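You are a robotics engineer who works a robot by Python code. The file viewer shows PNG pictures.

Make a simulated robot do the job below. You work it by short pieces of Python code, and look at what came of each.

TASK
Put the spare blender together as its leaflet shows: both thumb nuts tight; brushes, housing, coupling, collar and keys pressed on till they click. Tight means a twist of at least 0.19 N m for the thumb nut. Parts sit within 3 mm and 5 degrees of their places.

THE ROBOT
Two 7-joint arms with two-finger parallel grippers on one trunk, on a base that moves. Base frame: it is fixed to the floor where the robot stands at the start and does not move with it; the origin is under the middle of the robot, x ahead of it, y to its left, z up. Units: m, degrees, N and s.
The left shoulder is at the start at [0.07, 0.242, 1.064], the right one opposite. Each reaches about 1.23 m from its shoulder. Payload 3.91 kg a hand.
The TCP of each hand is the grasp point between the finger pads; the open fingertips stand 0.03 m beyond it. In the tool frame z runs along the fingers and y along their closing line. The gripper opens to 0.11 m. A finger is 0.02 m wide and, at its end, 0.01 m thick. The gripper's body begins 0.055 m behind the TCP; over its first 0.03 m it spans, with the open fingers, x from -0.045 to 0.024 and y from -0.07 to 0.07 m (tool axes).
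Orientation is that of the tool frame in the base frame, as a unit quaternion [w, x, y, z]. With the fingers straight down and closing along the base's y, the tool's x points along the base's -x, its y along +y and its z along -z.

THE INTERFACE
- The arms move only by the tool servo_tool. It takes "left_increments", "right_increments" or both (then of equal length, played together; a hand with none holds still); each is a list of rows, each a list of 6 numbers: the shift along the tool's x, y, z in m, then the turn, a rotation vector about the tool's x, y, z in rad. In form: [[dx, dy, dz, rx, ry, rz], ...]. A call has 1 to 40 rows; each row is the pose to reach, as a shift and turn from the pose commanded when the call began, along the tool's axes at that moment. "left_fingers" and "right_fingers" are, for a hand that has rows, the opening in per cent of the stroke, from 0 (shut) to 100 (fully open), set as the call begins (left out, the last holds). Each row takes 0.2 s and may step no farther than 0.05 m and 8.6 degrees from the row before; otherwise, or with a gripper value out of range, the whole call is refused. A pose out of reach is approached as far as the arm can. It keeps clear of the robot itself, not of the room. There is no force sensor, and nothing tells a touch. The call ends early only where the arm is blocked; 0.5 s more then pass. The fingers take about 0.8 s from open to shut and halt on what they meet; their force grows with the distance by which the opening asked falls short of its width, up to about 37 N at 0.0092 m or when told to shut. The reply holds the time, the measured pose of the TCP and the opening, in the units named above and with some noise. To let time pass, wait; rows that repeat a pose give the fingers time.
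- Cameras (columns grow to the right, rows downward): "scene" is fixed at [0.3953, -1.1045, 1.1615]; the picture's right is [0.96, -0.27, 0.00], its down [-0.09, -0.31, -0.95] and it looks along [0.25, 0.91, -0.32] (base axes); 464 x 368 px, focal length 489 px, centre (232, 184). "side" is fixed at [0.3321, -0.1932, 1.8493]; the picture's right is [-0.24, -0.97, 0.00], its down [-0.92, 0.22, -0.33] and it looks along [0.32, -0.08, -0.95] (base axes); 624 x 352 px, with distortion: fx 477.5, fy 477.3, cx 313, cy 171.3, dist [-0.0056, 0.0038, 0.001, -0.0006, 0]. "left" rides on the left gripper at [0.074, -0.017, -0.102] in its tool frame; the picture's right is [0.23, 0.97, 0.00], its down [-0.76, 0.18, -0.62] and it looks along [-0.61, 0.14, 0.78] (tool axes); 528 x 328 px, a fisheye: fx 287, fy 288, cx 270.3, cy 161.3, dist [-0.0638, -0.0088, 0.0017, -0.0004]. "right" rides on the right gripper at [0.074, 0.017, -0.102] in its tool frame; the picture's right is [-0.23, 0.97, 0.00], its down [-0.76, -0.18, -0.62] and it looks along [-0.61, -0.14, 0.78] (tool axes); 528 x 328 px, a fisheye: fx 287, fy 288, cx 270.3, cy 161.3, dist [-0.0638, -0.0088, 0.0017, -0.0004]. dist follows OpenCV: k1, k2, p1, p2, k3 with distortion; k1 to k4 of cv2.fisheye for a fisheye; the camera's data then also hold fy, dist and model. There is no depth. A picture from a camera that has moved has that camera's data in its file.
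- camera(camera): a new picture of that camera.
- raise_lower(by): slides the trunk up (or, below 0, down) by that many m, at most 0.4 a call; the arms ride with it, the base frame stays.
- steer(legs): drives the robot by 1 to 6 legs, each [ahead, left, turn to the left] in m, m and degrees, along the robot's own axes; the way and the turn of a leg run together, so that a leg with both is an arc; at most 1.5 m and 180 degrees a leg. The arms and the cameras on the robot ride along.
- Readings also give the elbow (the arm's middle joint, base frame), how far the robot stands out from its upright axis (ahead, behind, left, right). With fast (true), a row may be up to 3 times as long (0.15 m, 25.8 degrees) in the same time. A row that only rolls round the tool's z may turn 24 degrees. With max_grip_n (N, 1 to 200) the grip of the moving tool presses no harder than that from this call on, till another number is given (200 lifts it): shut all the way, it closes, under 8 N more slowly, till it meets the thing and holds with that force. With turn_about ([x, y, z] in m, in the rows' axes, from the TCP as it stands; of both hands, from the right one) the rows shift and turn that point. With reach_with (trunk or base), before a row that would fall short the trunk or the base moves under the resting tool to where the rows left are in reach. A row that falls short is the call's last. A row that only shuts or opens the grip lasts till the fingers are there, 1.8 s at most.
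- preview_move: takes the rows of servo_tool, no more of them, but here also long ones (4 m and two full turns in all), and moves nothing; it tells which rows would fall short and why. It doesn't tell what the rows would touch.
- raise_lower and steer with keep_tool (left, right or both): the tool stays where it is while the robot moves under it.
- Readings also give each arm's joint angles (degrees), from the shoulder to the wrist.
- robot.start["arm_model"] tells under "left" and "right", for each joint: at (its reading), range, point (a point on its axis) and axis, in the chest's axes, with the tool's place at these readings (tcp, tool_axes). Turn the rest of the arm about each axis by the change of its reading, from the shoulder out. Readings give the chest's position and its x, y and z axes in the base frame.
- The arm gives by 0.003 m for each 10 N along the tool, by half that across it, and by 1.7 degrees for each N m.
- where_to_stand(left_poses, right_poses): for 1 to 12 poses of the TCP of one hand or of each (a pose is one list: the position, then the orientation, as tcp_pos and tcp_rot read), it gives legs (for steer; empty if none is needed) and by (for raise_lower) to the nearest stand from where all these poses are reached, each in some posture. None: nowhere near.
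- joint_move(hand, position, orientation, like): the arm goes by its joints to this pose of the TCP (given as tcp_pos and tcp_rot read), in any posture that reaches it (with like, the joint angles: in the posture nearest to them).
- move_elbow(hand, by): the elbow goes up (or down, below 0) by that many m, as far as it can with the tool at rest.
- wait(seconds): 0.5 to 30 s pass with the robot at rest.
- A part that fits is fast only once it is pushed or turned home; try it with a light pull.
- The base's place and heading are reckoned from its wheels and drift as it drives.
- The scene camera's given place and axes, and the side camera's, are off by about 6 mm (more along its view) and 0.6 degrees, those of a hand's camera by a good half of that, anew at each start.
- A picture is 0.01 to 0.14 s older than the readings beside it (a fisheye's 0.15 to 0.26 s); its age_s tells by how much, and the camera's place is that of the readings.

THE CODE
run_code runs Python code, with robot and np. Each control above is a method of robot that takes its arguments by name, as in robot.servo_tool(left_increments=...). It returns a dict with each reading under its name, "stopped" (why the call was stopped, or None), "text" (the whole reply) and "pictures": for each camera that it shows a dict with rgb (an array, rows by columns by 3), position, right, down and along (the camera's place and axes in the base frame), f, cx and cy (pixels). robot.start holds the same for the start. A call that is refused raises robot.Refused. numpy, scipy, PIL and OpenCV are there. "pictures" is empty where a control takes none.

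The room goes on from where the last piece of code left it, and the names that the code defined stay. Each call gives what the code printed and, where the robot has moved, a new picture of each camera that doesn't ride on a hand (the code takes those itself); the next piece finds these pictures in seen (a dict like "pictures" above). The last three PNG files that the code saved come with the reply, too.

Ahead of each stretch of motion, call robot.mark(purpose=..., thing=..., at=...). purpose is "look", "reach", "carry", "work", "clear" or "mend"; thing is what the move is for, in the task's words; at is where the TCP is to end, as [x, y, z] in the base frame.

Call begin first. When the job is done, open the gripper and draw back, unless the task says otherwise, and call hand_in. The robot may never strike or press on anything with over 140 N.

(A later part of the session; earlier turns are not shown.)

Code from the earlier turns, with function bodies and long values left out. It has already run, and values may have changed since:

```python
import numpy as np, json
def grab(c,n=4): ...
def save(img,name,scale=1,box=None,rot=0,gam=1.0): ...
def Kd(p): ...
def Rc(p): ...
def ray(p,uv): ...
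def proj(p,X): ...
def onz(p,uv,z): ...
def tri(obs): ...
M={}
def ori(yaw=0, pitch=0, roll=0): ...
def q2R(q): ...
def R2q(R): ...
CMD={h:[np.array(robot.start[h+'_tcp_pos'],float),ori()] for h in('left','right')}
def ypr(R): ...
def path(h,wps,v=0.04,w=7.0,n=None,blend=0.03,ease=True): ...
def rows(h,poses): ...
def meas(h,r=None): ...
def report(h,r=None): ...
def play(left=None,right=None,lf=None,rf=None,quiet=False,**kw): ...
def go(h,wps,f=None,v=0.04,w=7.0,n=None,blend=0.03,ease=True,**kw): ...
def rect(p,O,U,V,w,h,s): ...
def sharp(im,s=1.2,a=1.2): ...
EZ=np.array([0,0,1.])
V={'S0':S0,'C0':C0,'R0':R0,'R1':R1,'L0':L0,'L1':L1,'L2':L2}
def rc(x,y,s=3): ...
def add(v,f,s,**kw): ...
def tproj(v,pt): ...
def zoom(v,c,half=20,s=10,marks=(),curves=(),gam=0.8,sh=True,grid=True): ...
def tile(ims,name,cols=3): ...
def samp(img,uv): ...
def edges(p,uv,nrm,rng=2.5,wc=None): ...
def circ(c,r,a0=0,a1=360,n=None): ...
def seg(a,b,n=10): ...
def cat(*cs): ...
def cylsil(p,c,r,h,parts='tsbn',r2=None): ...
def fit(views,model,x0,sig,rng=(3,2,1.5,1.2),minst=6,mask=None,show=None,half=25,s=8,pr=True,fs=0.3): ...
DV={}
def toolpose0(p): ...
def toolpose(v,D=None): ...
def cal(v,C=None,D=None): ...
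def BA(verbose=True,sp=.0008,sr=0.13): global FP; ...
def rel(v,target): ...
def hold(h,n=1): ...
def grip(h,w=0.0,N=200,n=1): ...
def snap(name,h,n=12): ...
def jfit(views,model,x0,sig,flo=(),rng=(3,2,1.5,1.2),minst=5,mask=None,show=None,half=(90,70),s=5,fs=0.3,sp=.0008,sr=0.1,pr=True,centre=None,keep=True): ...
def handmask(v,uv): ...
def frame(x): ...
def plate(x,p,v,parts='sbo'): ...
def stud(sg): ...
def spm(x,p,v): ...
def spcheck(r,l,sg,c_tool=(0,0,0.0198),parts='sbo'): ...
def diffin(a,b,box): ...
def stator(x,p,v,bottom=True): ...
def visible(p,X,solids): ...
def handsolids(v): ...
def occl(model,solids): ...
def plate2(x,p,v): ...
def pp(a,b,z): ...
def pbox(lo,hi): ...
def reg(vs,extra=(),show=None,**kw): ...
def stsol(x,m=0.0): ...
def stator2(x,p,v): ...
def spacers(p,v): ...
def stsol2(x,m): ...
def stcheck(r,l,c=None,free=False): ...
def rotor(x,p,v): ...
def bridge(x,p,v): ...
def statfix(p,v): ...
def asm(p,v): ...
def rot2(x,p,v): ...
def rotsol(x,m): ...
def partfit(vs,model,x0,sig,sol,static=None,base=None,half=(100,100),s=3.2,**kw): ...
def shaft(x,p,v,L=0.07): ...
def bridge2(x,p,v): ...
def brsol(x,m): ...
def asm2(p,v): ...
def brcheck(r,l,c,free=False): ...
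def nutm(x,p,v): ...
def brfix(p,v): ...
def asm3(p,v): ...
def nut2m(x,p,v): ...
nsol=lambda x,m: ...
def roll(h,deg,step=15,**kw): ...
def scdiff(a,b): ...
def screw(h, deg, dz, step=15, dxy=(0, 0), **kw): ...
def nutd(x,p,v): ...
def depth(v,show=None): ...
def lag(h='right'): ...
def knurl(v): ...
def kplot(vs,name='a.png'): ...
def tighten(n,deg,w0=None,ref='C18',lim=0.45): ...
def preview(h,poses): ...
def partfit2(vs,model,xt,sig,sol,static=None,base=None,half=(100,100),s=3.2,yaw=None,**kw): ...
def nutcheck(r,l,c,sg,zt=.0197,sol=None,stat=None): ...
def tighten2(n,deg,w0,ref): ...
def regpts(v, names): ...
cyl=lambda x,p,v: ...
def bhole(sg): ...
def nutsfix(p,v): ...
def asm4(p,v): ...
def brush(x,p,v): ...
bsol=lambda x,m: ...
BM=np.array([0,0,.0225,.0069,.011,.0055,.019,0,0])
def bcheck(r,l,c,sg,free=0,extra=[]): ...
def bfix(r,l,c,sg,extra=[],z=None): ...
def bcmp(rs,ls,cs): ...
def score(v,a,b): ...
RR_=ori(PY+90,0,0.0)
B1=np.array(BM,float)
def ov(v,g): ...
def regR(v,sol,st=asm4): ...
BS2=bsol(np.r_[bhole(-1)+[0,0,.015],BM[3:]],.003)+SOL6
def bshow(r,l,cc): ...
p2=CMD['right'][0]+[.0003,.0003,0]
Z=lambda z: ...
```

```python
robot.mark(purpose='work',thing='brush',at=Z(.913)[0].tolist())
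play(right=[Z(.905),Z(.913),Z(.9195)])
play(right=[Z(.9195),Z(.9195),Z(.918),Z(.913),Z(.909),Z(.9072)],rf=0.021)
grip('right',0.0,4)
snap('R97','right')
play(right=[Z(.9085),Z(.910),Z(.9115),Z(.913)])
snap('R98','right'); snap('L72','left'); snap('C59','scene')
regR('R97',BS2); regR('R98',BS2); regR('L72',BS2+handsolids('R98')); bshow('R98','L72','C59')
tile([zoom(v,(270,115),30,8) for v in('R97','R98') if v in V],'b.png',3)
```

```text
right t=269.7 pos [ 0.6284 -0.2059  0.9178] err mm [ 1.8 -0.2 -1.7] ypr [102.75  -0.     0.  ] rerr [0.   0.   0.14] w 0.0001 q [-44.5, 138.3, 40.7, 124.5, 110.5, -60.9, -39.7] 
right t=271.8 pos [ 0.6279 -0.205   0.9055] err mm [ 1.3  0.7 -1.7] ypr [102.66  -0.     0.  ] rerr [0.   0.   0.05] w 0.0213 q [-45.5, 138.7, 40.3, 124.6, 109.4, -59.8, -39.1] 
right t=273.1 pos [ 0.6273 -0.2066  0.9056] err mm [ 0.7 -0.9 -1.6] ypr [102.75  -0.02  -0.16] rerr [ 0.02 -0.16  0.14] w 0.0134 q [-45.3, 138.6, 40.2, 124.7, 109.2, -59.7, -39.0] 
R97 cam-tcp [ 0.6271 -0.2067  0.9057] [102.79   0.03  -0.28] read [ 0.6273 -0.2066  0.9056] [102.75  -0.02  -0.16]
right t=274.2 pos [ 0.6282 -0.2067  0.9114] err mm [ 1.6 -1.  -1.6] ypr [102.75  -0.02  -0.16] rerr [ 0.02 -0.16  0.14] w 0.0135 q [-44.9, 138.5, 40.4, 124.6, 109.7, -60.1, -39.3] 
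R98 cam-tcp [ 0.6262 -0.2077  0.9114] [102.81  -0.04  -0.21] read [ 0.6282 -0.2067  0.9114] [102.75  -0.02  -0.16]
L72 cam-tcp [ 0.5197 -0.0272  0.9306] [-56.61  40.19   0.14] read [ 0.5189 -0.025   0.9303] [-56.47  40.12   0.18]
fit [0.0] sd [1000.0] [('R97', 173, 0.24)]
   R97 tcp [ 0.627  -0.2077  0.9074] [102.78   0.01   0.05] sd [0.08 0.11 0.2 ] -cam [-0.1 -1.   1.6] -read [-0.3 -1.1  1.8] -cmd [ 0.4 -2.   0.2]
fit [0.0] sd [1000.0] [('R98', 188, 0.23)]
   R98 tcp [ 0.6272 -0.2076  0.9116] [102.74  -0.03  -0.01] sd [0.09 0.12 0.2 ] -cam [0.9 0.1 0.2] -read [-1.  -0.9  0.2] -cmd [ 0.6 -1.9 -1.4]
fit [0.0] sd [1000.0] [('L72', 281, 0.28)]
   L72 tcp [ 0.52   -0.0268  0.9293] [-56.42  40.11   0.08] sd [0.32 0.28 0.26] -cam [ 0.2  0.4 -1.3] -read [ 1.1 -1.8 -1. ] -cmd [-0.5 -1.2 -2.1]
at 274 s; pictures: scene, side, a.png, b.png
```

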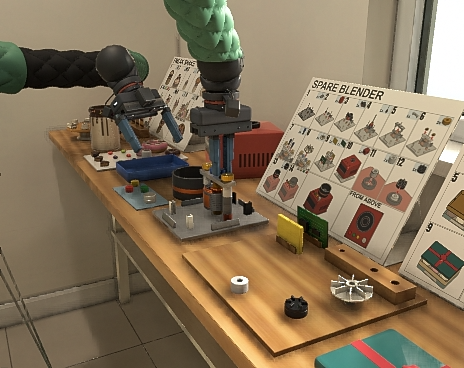

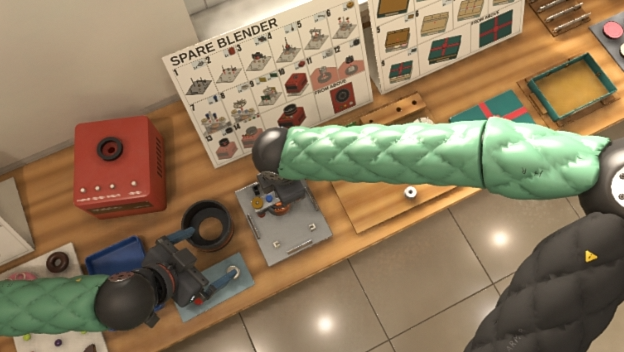

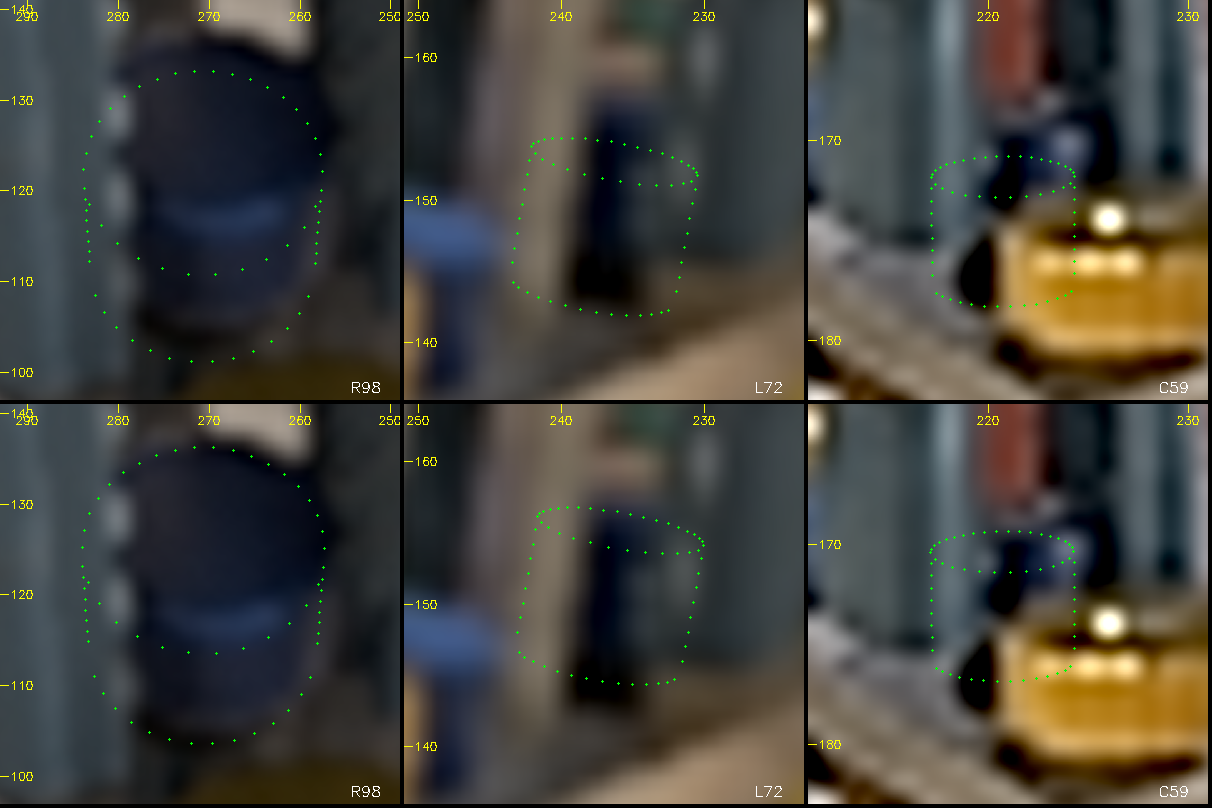

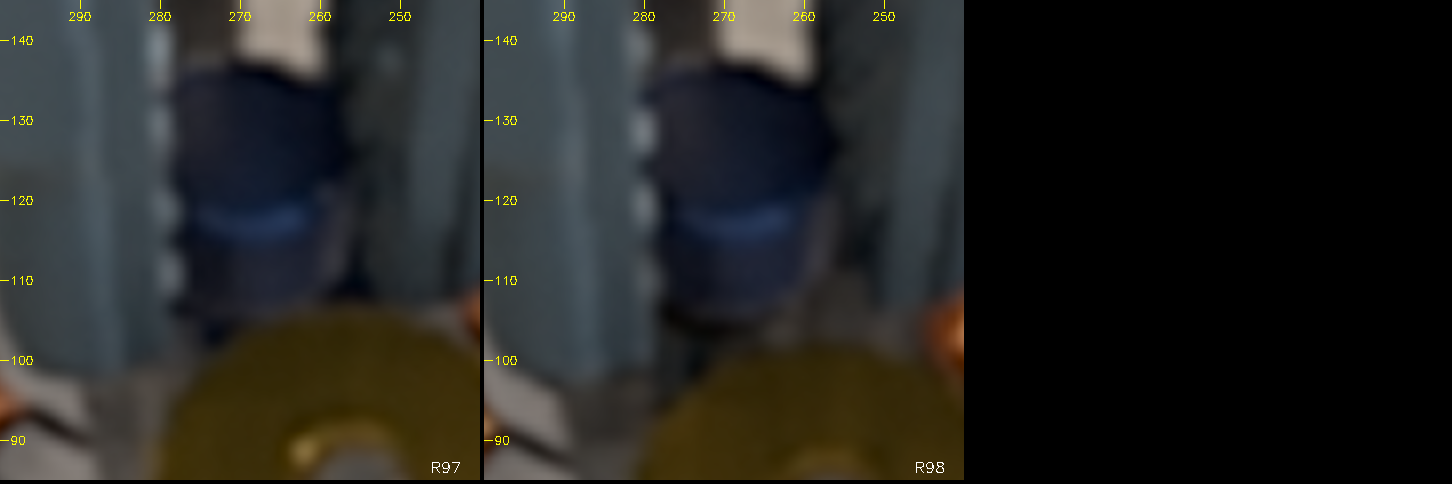

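```python
p2=CMD['right'][0]+[-.0003,.0002,0]; Z=lambda z:(np.array([p2[0],p2[1],z]),RR_)
robot.mark(purpose='mend',thing='brush',at=Z(.903)[0].tolist())
play(right=[Z(.917),Z(.923),Z(.9285),Z(.9285),Z(.924),Z(.918)],max_grip_n=25)
if meas('right')[0][2]-.918<.002:
    robot.mark(purpose='work',thing='brush',at=Z(.902)[0].tolist())
    play(right=[Z(.913),Z(.909),Z(.905),Z(.902),Z(.902),Z(.9062)])
    snap('R99','right')
    play(right=[Z(.9062),Z(.9065),Z(.908),Z(.9092),Z(.9102)],max_grip_n=1)
snap('R100','right'); snap('L73','left'); snap('C60','scene')
regR('R99',BS2); regR('R100',BS2); regR('L73',BS2+handsolids('R100')); bshow('R100','L73','C60')
tile([zoom(v,(270,115),30,8) for v in('R99','R100') if v in V],'b.png',3)
```

```text
right t=275.8 pos [ 0.627  -0.2054  0.9153] err mm [ 0.7  0.1 -2.7] ypr [102.75  -0.02  -0.16] rerr [ 0.02 -0.16  0.14] w 0.0132 q [-44.5, 138.5, 40.5, 124.6, 110.2, -60.4, -39.5] 
right t=277.3 pos [ 0.6261 -0.2056  0.9049] err mm [-0.2 -0.1 -1.3] ypr [102.75  -0.02  -0.16] rerr [ 0.02 -0.16  0.14] w 0.0132 q [-45.3, 138.7, 40.0, 124.7, 109.4, -59.7, -39.1] 
R99 cam-tcp [ 0.6255 -0.2079  0.9061] [102.81   0.08  -0.07] read [ 0.6261 -0.2056  0.9049] [102.75  -0.02  -0.16]
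right t=278.9 pos [ 0.6262 -0.2065  0.9088] err mm [-0.1 -1.  -1.4] ypr [102.75  -0.25  -0.05] rerr [-0.23 -0.11  0.14] w 0.0139 q [-45.0, 138.8, 40.1, 124.7, 109.6, -59.9, -39.0] 
R100 cam-tcp [ 0.6267 -0.2064  0.9086] [102.79  -0.05  -0.09] read [ 0.6262 -0.2065  0.9088] [102.75  -0.25  -0.05]
L73 cam-tcp [ 0.5196 -0.0273  0.9306] [-56.62  40.19   0.14] read [ 0.5195 -0.0256  0.9295] [-56.47  40.12   0.18]
fit [0.0] sd [1000.0] [('R99', 179, 0.22)]
   R99 tcp [ 0.6266 -0.2075  0.9065] [102.77  -0.03   0.15] sd [0.08 0.11 0.2 ] -cam [1.2 0.4 0.3] -read [ 0.5 -1.9  1.6] -cmd [ 0.3 -2.1  0.3]
fit [0.0] sd [1000.0] [('R100', 181, 0.19)]
   R100 tcp [ 0.6268 -0.2068  0.9104] [102.76  -0.18   0.12] sd [0.08 0.11 0.2 ] -cam [ 0.1 -0.3  1.9] -read [ 0.6 -0.3  1.6] -cmd [ 0.5 -1.3  0.2]
fit [0.0] sd [1000.0] [('L73', 282, 0.31)]
   L73 tcp [ 0.5199 -0.027   0.9294] [-56.42  40.13   0.07] sd [0.33 0.29 0.27] -cam [ 0.3  0.3 -1.1] -read [ 0.4 -1.4 -0.1] -cmd [-0.5 -1.3 -2. ]
at 279 s; pictures: scene, side, a.png, b.png
```

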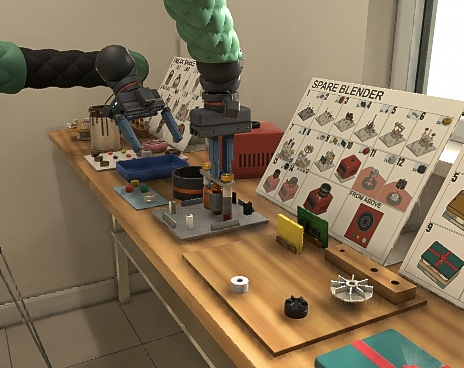

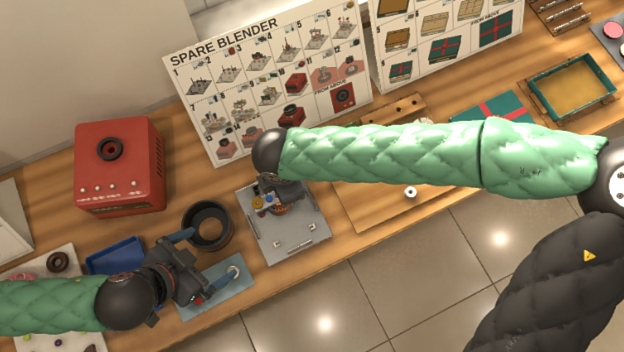

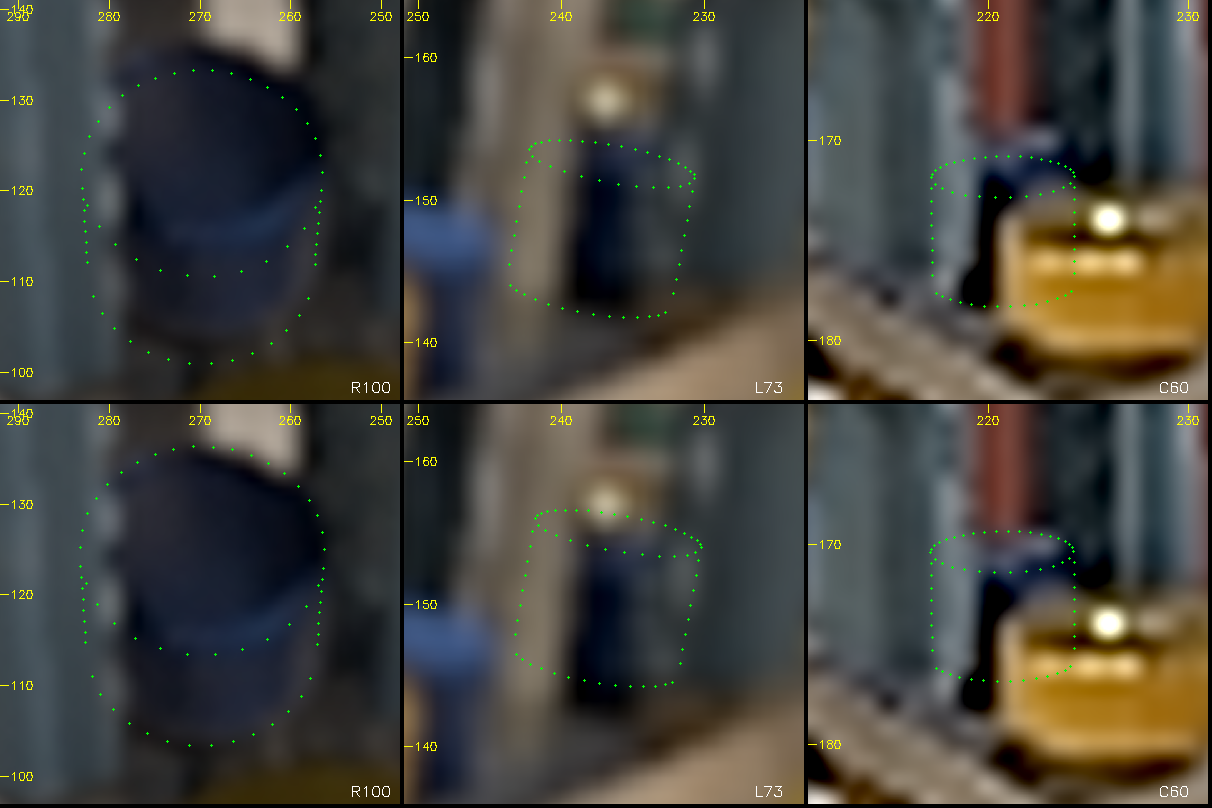

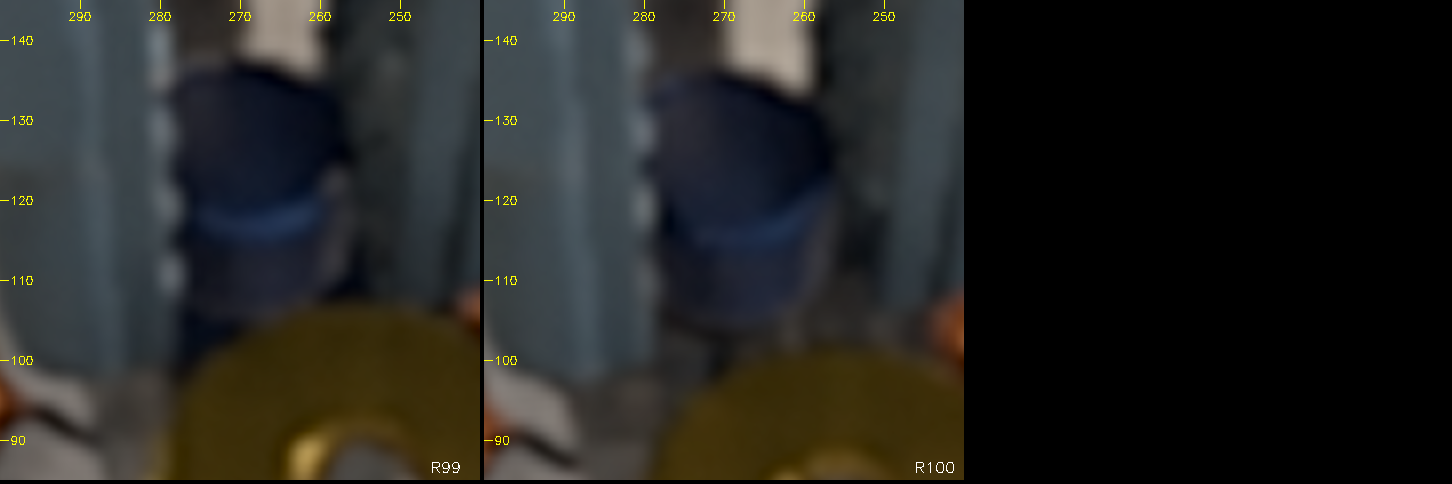

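```python
robot.mark(purpose='work',thing='brush',at=Z(.9132)[0].tolist())
play(right=[Z(.9117),Z(.9132)])
snap('R101','right'); snap('L74','left'); snap('C61','scene')
regR('R101',BS2); regR('L74',BS2+handsolids('R101')); bshow('R101','L74','C61')
tile([zoom(v,(270,115),30,8) for v in('R99','R100','R101') if v in V],'b.png',3)
```

```text
right t=279.6 pos [ 0.6275 -0.2064  0.9109] err mm [ 1.2 -0.9 -2.3] ypr [102.75  -0.25  -0.05] rerr [-0.23 -0.11  0.14] w 0.0139 q [-44.8, 138.7, 40.2, 124.6, 109.8, -60.1, -39.2] 
R101 cam-tcp [ 0.6273 -0.2061  0.9119] [102.7   -0.07  -0.18] read [ 0.6275 -0.2064  0.9109] [102.75  -0.25  -0.05]
L74 cam-tcp [ 0.5196 -0.0272  0.9305] [-56.6   40.19   0.13] read [ 0.5195 -0.0256  0.9294] [-56.47  40.12   0.18]
fit [0.0] sd [1000.0] [('R101', 184, 0.22)]
   R101 tcp [ 0.6267 -0.2072  0.9116] [102.75  -0.14   0.04] sd [0.09 0.11 0.2 ] -cam [-0.5 -1.1 -0.2] -read [-0.8 -0.8  0.7] -cmd [ 0.4 -1.7 -1.6]
fit [0.0] sd [1000.0] [('L74', 277, 0.28)]
   L74 tcp [ 0.52   -0.0269  0.9292] [-56.41  40.12   0.08] sd [0.32 0.28 0.26] -cam [ 0.4  0.3 -1.3] -read [ 0.5 -1.3 -0.2] -cmd [-0.4 -1.3 -2.2]
at 280 s; pictures: scene, side, a.png, b.png
```

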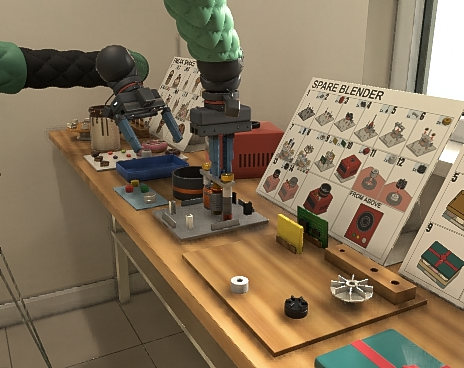

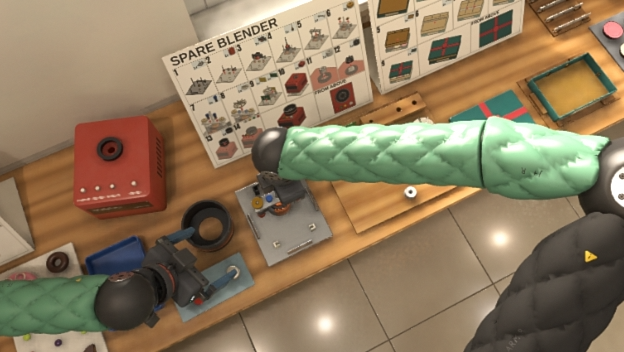

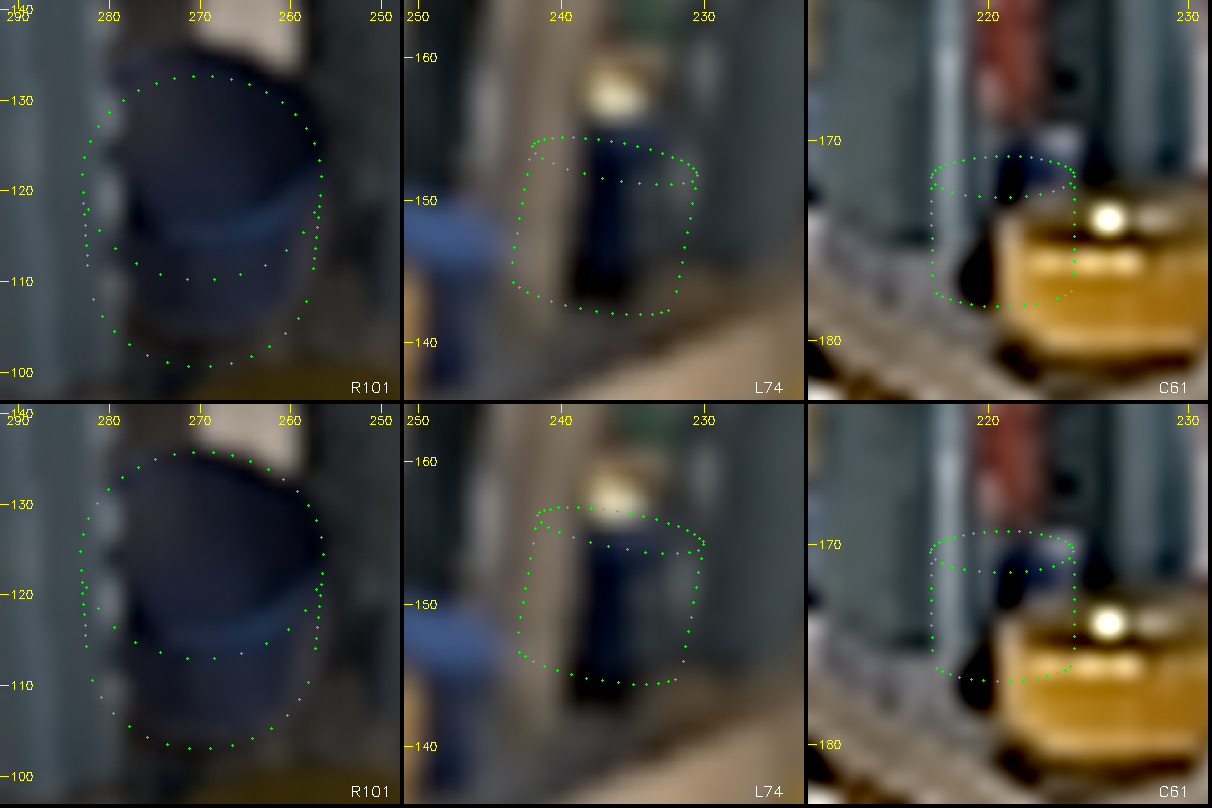

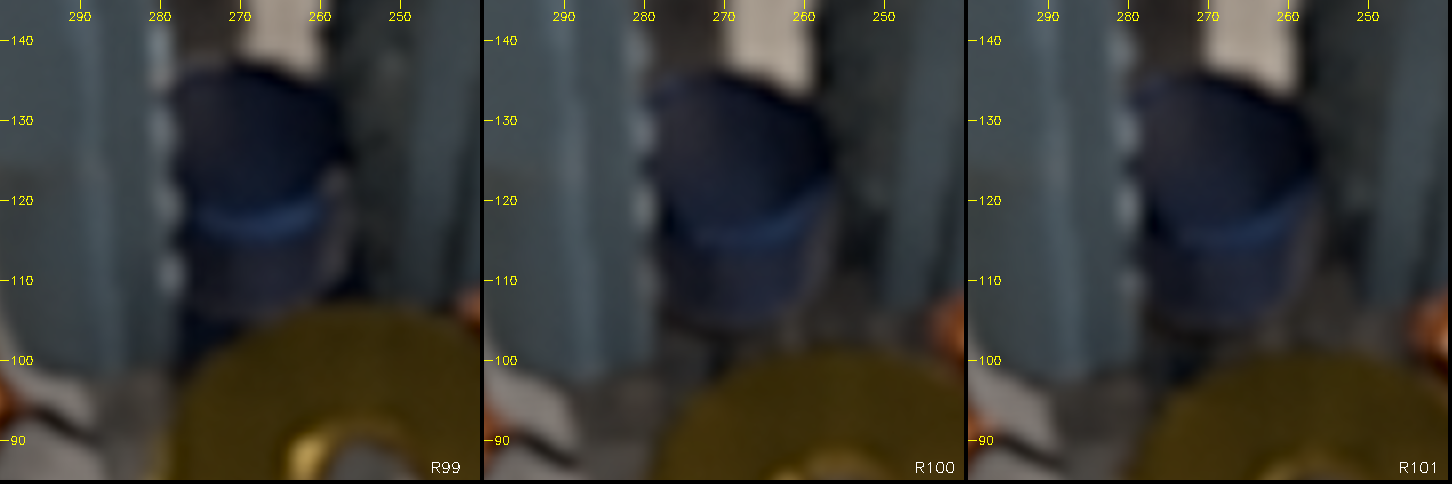

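```python
robot.mark(purpose='mend',thing='brush',at=Z(.903)[0].tolist())
play(right=[Z(.9135),Z(.917),Z(.924),Z(.9305),Z(.9305),Z(.925),Z(.919)],max_grip_n=25)
if meas('right')[0][2]-.919<.002:
    robot.mark(purpose='work',thing='brush',at=Z(.903)[0].tolist())
    play(right=[Z(.914),Z(.910),Z(.906),Z(.903),Z(.903),Z(.9072)])
    play(right=[Z(.9072)]*5,max_grip_n=1)
    snap('R102','right')
    play(right=[Z(.9082),Z(.9092),Z(.9102),Z(.9112),Z(.9122)])
snap('R103','right'); snap('L75','left'); snap('C62','scene')
regR('R102',BS2); regR('R103',BS2); regR('L75',BS2+handsolids('R103')); bshow('R103','L75','C62')
tile([zoom(v,(270,115),30,8) for v in('R101','R102','R103') if v in V],'b.png',3)
```

```text
right t=281.3 pos [ 0.6275 -0.2066  0.9174] err mm [ 1.2 -1.1 -1.6] ypr [102.75  -0.09  -0.07] rerr [-0.07 -0.09  0.14] w 0.013 q [-44.3, 138.5, 40.4, 124.6, 110.5, -60.5, -39.6] 
right t=282.8 pos [ 0.6271 -0.2058  0.9051] err mm [ 0.8 -0.3 -2.1] ypr [102.75  -0.32   0.04] rerr [-0.32 -0.04  0.14] w 0.013 q [-45.1, 138.9, 39.9, 124.6, 109.6, -59.7, -39.1] 
right t=283.9 pos [ 0.6272 -0.2058  0.905 ] err mm [ 0.9 -0.3 -2.2] ypr [102.75   0.04   0.32] rerr [-0.04  0.32  0.14] w 0.0136 q [-45.2, 138.9, 40.0, 124.5, 109.9, -59.8, -39.4] 
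R102 cam-tcp [ 0.6269 -0.2067  0.9057] [102.75   0.07   0.35] read [ 0.6272 -0.2058  0.905 ] [102.75   0.04   0.32]
right t=285.5 pos [ 0.6257 -0.2051  0.9095] err mm [-0.6  0.4 -2.7] ypr [102.75   0.04   0.32] rerr [-0.04  0.32  0.14] w 0.0137 q [-44.9, 138.8, 40.1, 124.6, 110.1, -60.0, -39.4] 
R103 cam-tcp [ 0.6259 -0.2072  0.9097] [102.75   0.05   0.18] read [ 0.6257 -0.2051  0.9095] [102.75   0.04   0.32]
L75 cam-tcp [ 0.5197 -0.0273  0.9304] [-56.61  40.18   0.14] read [ 0.5196 -0.0256  0.9294] [-56.47  40.12   0.18]
fit [0.0] sd [1000.0] [('R102', 177, 0.2)]
   R102 tcp [ 0.6269 -0.2073  0.9072] [102.77   0.06   0.56] sd [0.07 0.11 0.2 ] -cam [ 0.  -0.6  1.5] -read [-0.3 -1.5  2.2] -cmd [ 0.6 -1.8  0. ]
fit [0.0] sd [1000.0] [('R103', 180, 0.25)]
   R103 tcp [ 0.6265 -0.2073  0.9105] [102.75   0.04   0.41] sd [0.09 0.12 0.2 ] -cam [ 0.6 -0.1  0.8] -read [ 0.8 -2.2  1. ] -cmd [ 0.2 -1.8 -1.7]
fit [0.0] sd [1000.0] [('L75', 282, 0.28)]
   L75 tcp [ 0.5202 -0.027   0.9292] [-56.41  40.1    0.05] sd [0.32 0.28 0.26] -cam [ 0.5  0.3 -1.3] -read [ 0.6 -1.4 -0.2] -cmd [-0.2 -1.4 -2.2]
at 286 s; pictures: scene, side, a.png, b.png
```

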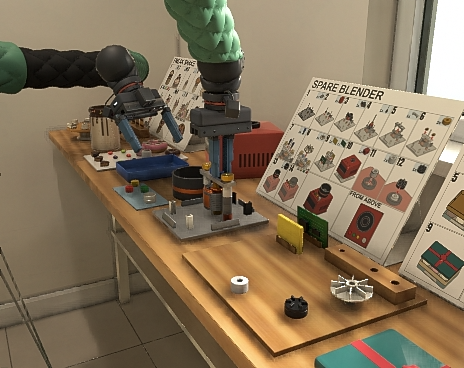

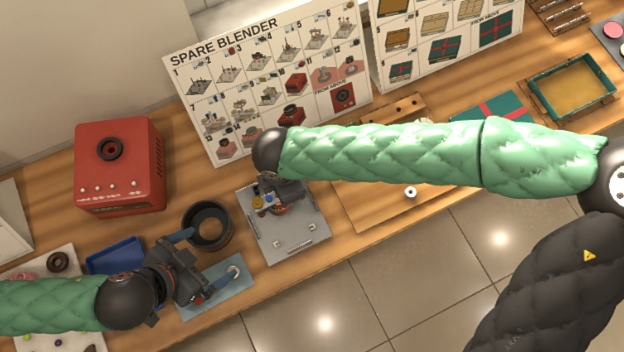

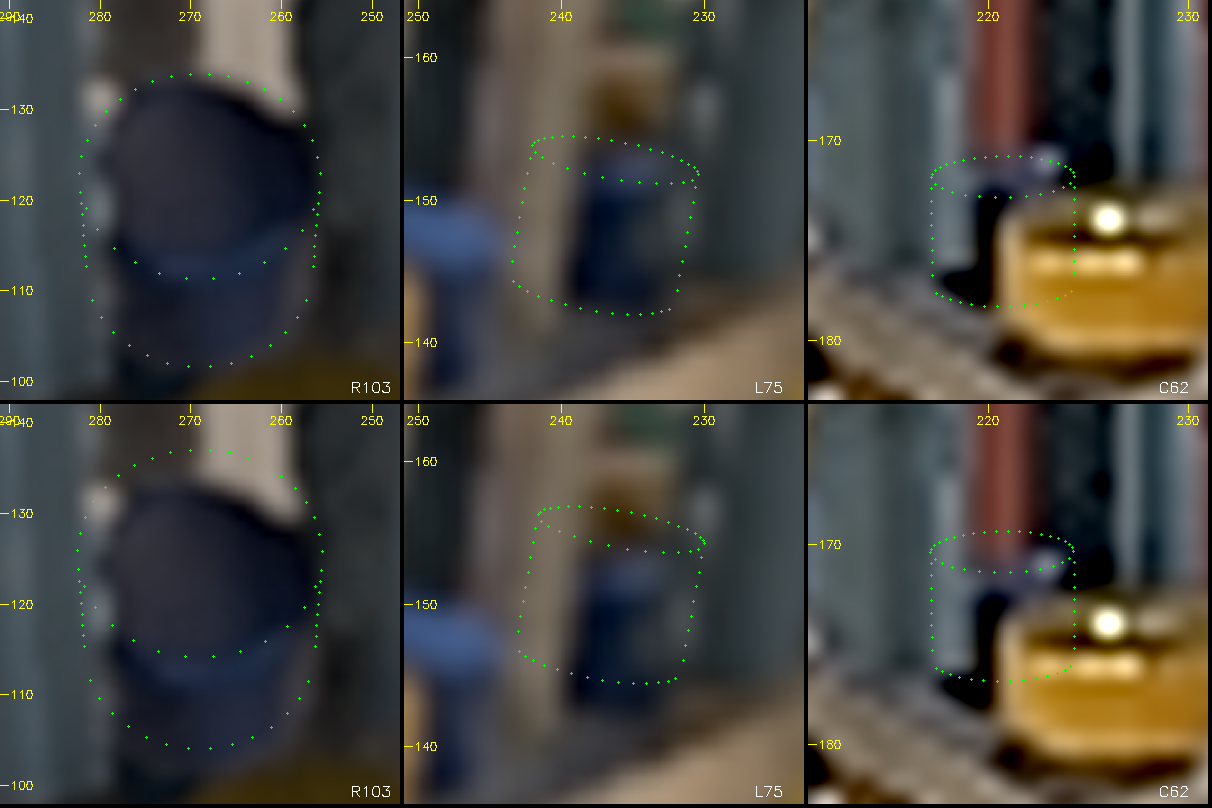

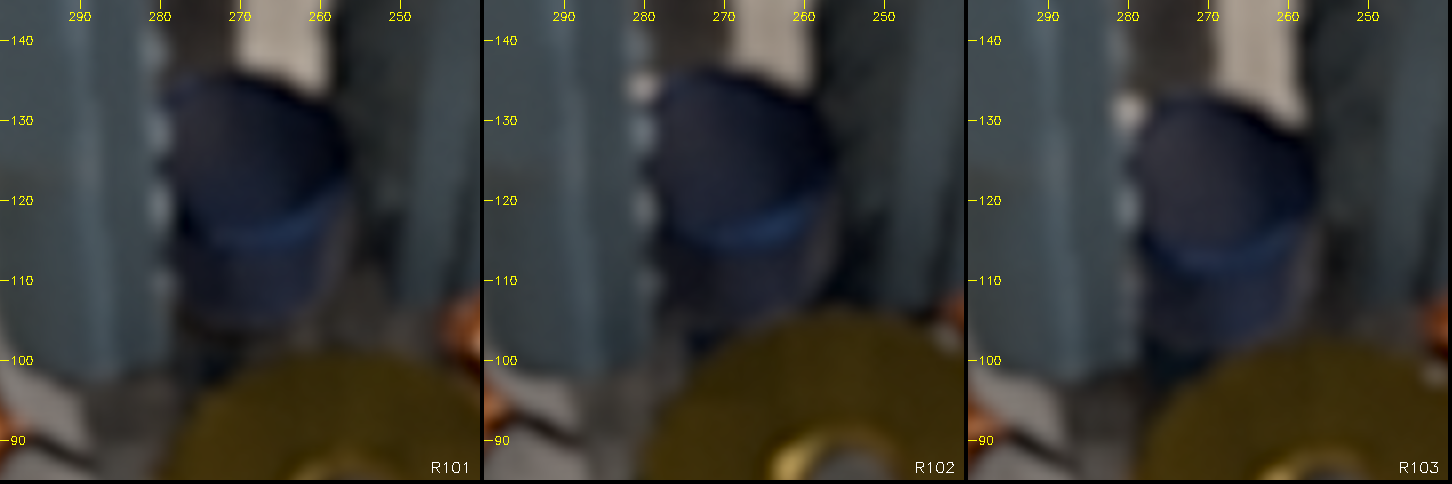

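```python
def best(X,cams=('right','left'),n=12,maxang=60):
    o=[]
    for v in V:
        if V[v]['cam'] not in cams: continue
        p=cal(v); d=X-p['position']; 
        if d@p['along']<0.02: continue
        uv=proj(p,X); H,W=p['rgb'].shape[:2]
        if not(25<uv[0]<W-25 and 15<uv[1]<H-15): continue
        o.append((round(float(np.linalg.norm(d)),3),v))
    return sorted(o)[:n]
X=M['fan']; bs=best(X,n=40); print(bs)
def look(vs,X,size=0.045,name='a.png',cols=4,px=480,**kw):
    ims=[]
    for v in vs:
        p=cal(v); d=np.linalg.norm(X-p['position']); hf=size/d*p['f']
        ims.append(zoom(v,proj(p,X),hf,px/2/hf,**{k:(f(p) if callable(f) else f) for k,f in kw.items()}))
    tile(ims,name,cols)
look([b[1] for b in bs[:14]]+['C62','S0'],X)
```

```text
[(0.166, 'R87'), (0.171, 'R88'), (0.175, 'R86'), (0.189, 'R68'), (0.189, 'R69'), (0.197, 'R67'), (0.224, 'R23'), (0.224, 'R24'), (0.234, 'R10'), (0.238, 'R3'), (0.238, 'R4'), (0.25, 'R2'), (0.282, 'R1'), (0.287, 'R29'), (0.288, 'R22'), (0.288, 'R30'), (0.425, 'R13'), (0.431, 'R12'), (0.433, 'R11'), (0.448, 'R66'), (0.453, 'R64'), (0.453, 'R650'), (0.453, 'R651'), (0.453, 'R652'), (0.475, 'R26'), (0.486, 'R0'), (0.493, 'R25'), (0.496, 'R28'), (0.516, 'R55'), (0.519, 'R79'), (0.519, 'R81'), (0.52, 'R73'), (0.52, 'R74'), (0.52, 'R75'), (0.52, 'R76'), (0.52, 'R80'), (0.52, 'R82'), (0.52, 'R84'), (0.521, 'R49'), (0.521, 'R77')]
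at 286 s; pictures: a.png
```

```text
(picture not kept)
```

```python
def fan(x,p,v):
    # x: cx,cy,hub top z, hub r, bore r, disc R, disc top below hub, vane top below hub, vane R, angle, disc thickness
    c=np.array(x[:3]); d=p['position']-c; az=np.degrees(np.arctan2(d[1],d[0]))
    cs=[circ(c,x[3],az+80,az+280,14),circ(c,x[4],0,360,14),circ(c-x[6]*EZ,x[5],az+90,az+270,30),circ(c-(x[6]+x[10])*EZ,x[5],az-80,az+80,30)]
    return cat(*cs)
def vanes(x):
    c=np.array(x[:3])-x[7]*EZ; o=[]
    for k in range(8):
        a=x[9]+k*np.pi/4; e=np.array([np.cos(a),np.sin(a),0]); o.append(seg(c+x[3]*e,c+x[8]*e,8)[0]); o.append(seg(c+x[8]*e,c+x[8]*e-(x[6]-x[7])*EZ,4)[0])
    return np.vstack(o)
FN=np.array([.7229,-.5632,.8176,.008,.0045,.030,.012,.002,.029,np.radians(33),.002])
vsF=['R86','R87','R88','R68','R69','R23','R29','C62']
FN=jfit(vsF,fan,FN,[.002,.002,.002,.001,.001,.002,.003,0,0,0,.0005],flo=[v for v in vsF if v[0]=='R' and v not in DV],mask=handmask,rng=(5,4,3,2,1.5),minst=5)
look(vsF,FN[:3]-[0,0,.006],0.04,curves=lambda p:[proj(p,fan(FN,p,0)[0]),proj(p,vanes(FN))])
```

```text
fit [0.72291, -0.56278, 0.81775, 0.00785, 0.00439, 0.02891, 0.00983, 0.002, 0.029, 0.57596, 0.00149] sd [0.19, 0.25, 0.2, 0.06, 0.05, 0.08, 0.12, 0.2] [('R86', 83, 0.16), ('R87', 83, 0.18), ('R88', 85, 0.16), ('R68', 59, 0.17), ('R69', 62, 0.17), ('R23', 77, 0.17), ('R29', 70, 0.41), ('C62', 81, 0.26)]
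   R86 tcp [ 0.7949 -0.5621  0.8533] [102.8    0.13   0.05] sd [0.28 0.32 0.4 ] -cam [ 1.8 -0.5 -0.2] -read [-0.5 -1.4  0.2] -cmd [ 1.2 -1.6 -2.2]
   R87 tcp [ 0.7943 -0.561   0.8427] [102.86   0.29   0.06] sd [0.28 0.31 0.38] -cam [1.1 0.6 0.4] -read [-0.2  0.6  0.4] -cmd [ 1.3 -0.8 -1. ]
   R88 tcp [ 0.7932 -0.5603  0.8483] [102.74   0.02   0.07] sd [0.28 0.31 0.39] -cam [-0.1  1.5  0. ] -read [-0.9 -0.3  0.3] -cmd [ 0.1 -0.2 -1.8]
   R68 tcp [ 0.786  -0.5189  0.8413] [-77.18   0.17  -0.22] sd [0.31 0.43 0.45] -cam [0.5 0.1 0.4] -read [ 0.2 -0.  -0. ] -cmd [ 1.7 -0.6 -1.7]
   R69 tcp [ 0.7853 -0.5196  0.8412] [-77.16   0.06  -0.25] sd [0.3  0.43 0.44] -cam [-0.1  0.9 -0.8] -read [-1.  -1.1  0.6] -cmd [ 0.9 -1.3 -1.8]
   R23 tcp [ 0.769  -0.4462  0.9006] [12.79 -0.04  0.15] sd [0.31 0.43 0.53] -cam [-0.2 -0.5  0.8] -read [ 1.  -0.5 -0.4] -cmd [ 0.7 -1.2 -0.9]
   R29 tcp [ 0.6212 -0.3759  0.8345] [14.04  0.03  0.02] sd [0.53 0.58 0.48] -cam [-0.4 -0.2 -1. ] -read [ 0.   0.3 -0. ] -cmd [ 0.8 -2.6 -2.5]
at 286 s; pictures: a.png
```

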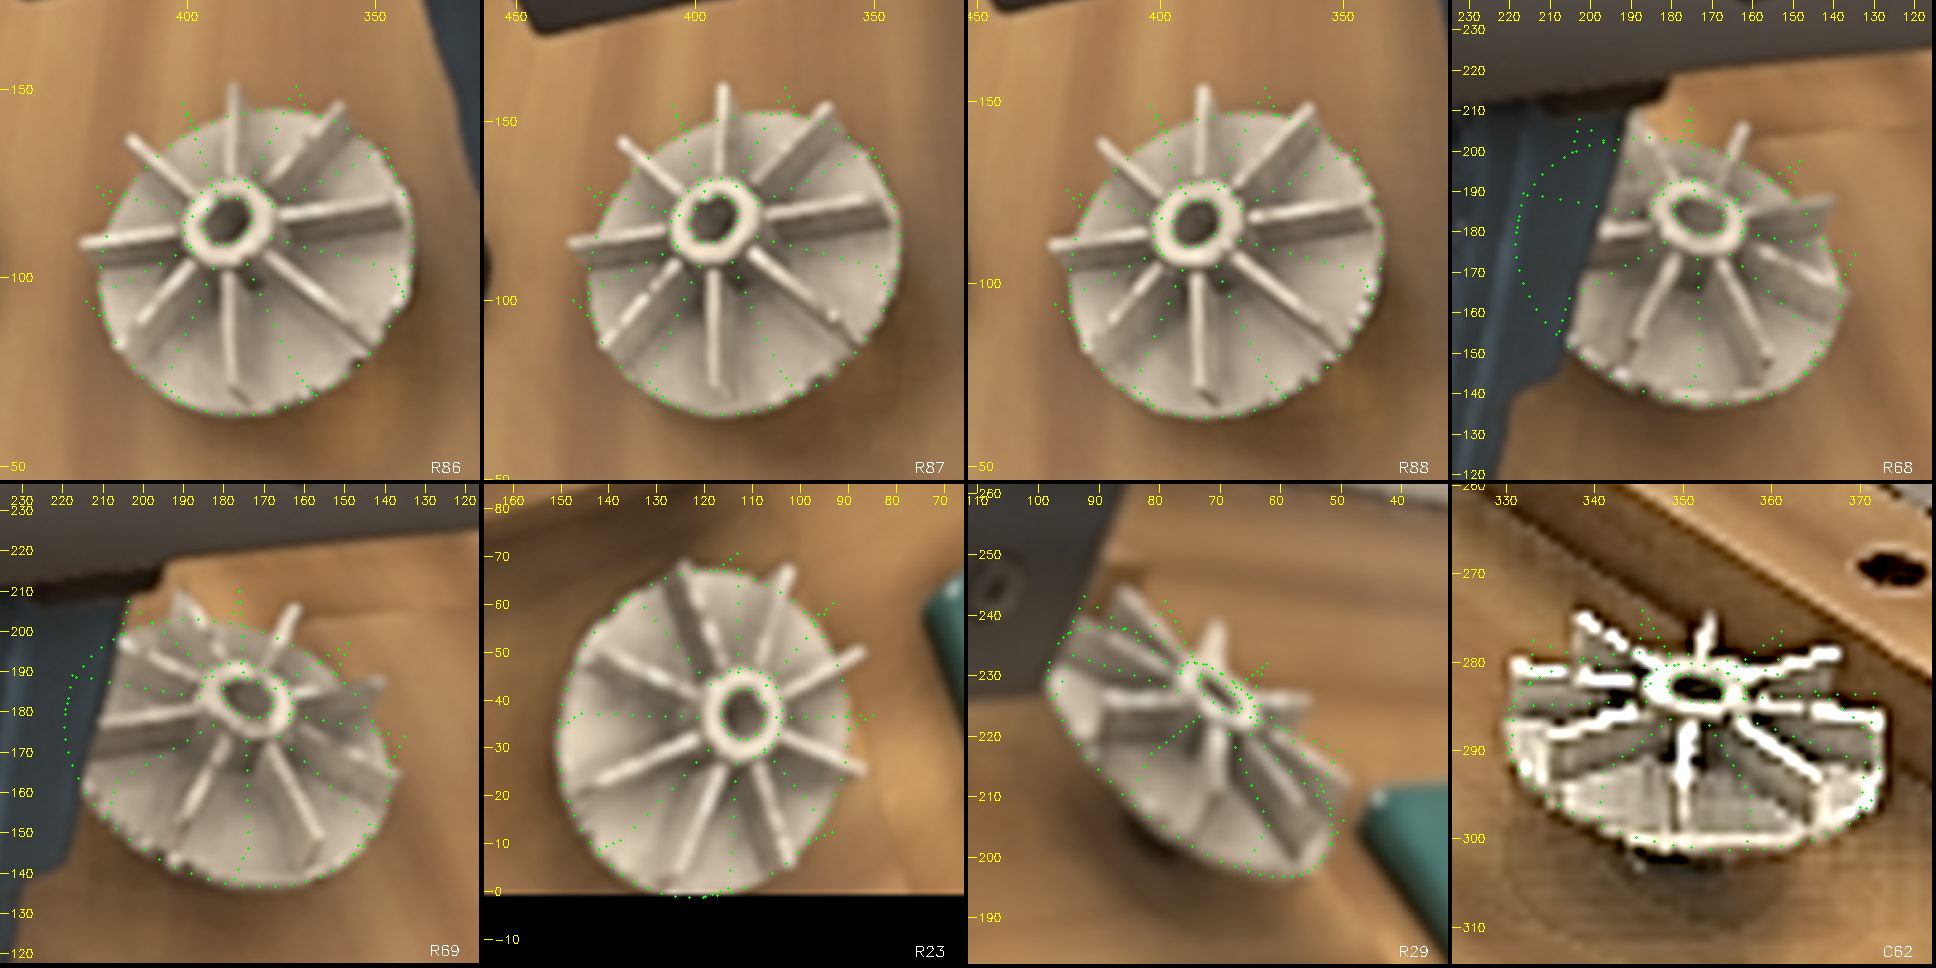

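```python
FN[9]=np.radians(12); FN[8]=.028
Xy=(M['yel_l']+M['yel_r'])/2*.5+(M['grn_l']+M['grn_r'])/2*.5-[0,0,.02]
bs=best(Xy,n=60); print(bs)
def unmasked(v,X):
    try: return bool(handmask(v,proj(cal(v),np.atleast_2d(X)))[0])
    except Exception as e: return True
vs=[b[1] for b in bs if unmasked(b[1],Xy)]; print(vs)
def diverse(vs,n,dmin=0.02):
    o=[]
    for v in vs:
        if all(np.linalg.norm(cal(v)['position']-cal(u)['position'])>dmin for u in o): o.append(v)
    return o[:n]
vsB=diverse(vs,10,.03); print(vsB)
look(vsB+['C62','S0'],Xy,0.075)
```

```text
[(0.191, 'R36'), (0.192, 'R37'), (0.207, 'R23'), (0.207, 'R24'), (0.223, 'R60'), (0.224, 'R59'), (0.225, 'R29'), (0.226, 'R30'), (0.235, 'R16'), (0.235, 'R17'), (0.255, 'R14'), (0.264, 'R63'), (0.265, 'R15'), (0.273, 'R61'), (0.273, 'R62'), (0.274, 'R22'), (0.291, 'R650'), (0.291, 'R651'), (0.292, 'R64'), (0.292, 'R652'), (0.301, 'R13'), (0.308, 'R12'), (0.309, 'R66'), (0.31, 'R11'), (0.31, 'R87'), (0.311, 'R3'), (0.311, 'R4'), (0.311, 'R88'), (0.316, 'R86'), (0.318, 'R2'), (0.321, 'R9'), (0.322, 'R27'), (0.329, 'R51'), (0.332, 'R44'), (0.332, 'R47'), (0.333, 'R41'), (0.335, 'R40'), (0.336, 'R10'), (0.337, 'R39'), (0.341, 'R38'), (0.345, 'R1'), (0.345, 'R26'), (0.351, 'R79'), (0.352, 'R73'), (0.352, 'R75'), (0.352, 'R81'), (0.353, 'R74'), (0.353, 'R76'), (0.353, 'R80'), (0.353, 'R82'), (0.353, 'R84'), (0.355, 'R52'), (0.355, 'R77'), (0.355, 'R85'), (0.361, 'R72'), (0.361, 'R8'), (0.364, 'R6'), (0.364, 'R7'), (0.364, 'R78'), (0.365, 'R56')]
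['R23', 'R24', 'R63', 'R61', 'R62', 'R22', 'R650', 'R651', 'R64', 'R652', 'R13', 'R12', 'R11', 'R9', 'R27', 'R51', 'R44', 'R47', 'R41', 'R40', 'R10', 'R39', 'R38', 'R26', 'R52', 'R8', 'R6', 'R7']
['R23', 'R63', 'R22', 'R650', 'R13', 'R9', 'R27', 'R44', 'R10', 'R26']
at 286 s; pictures: a.png
```

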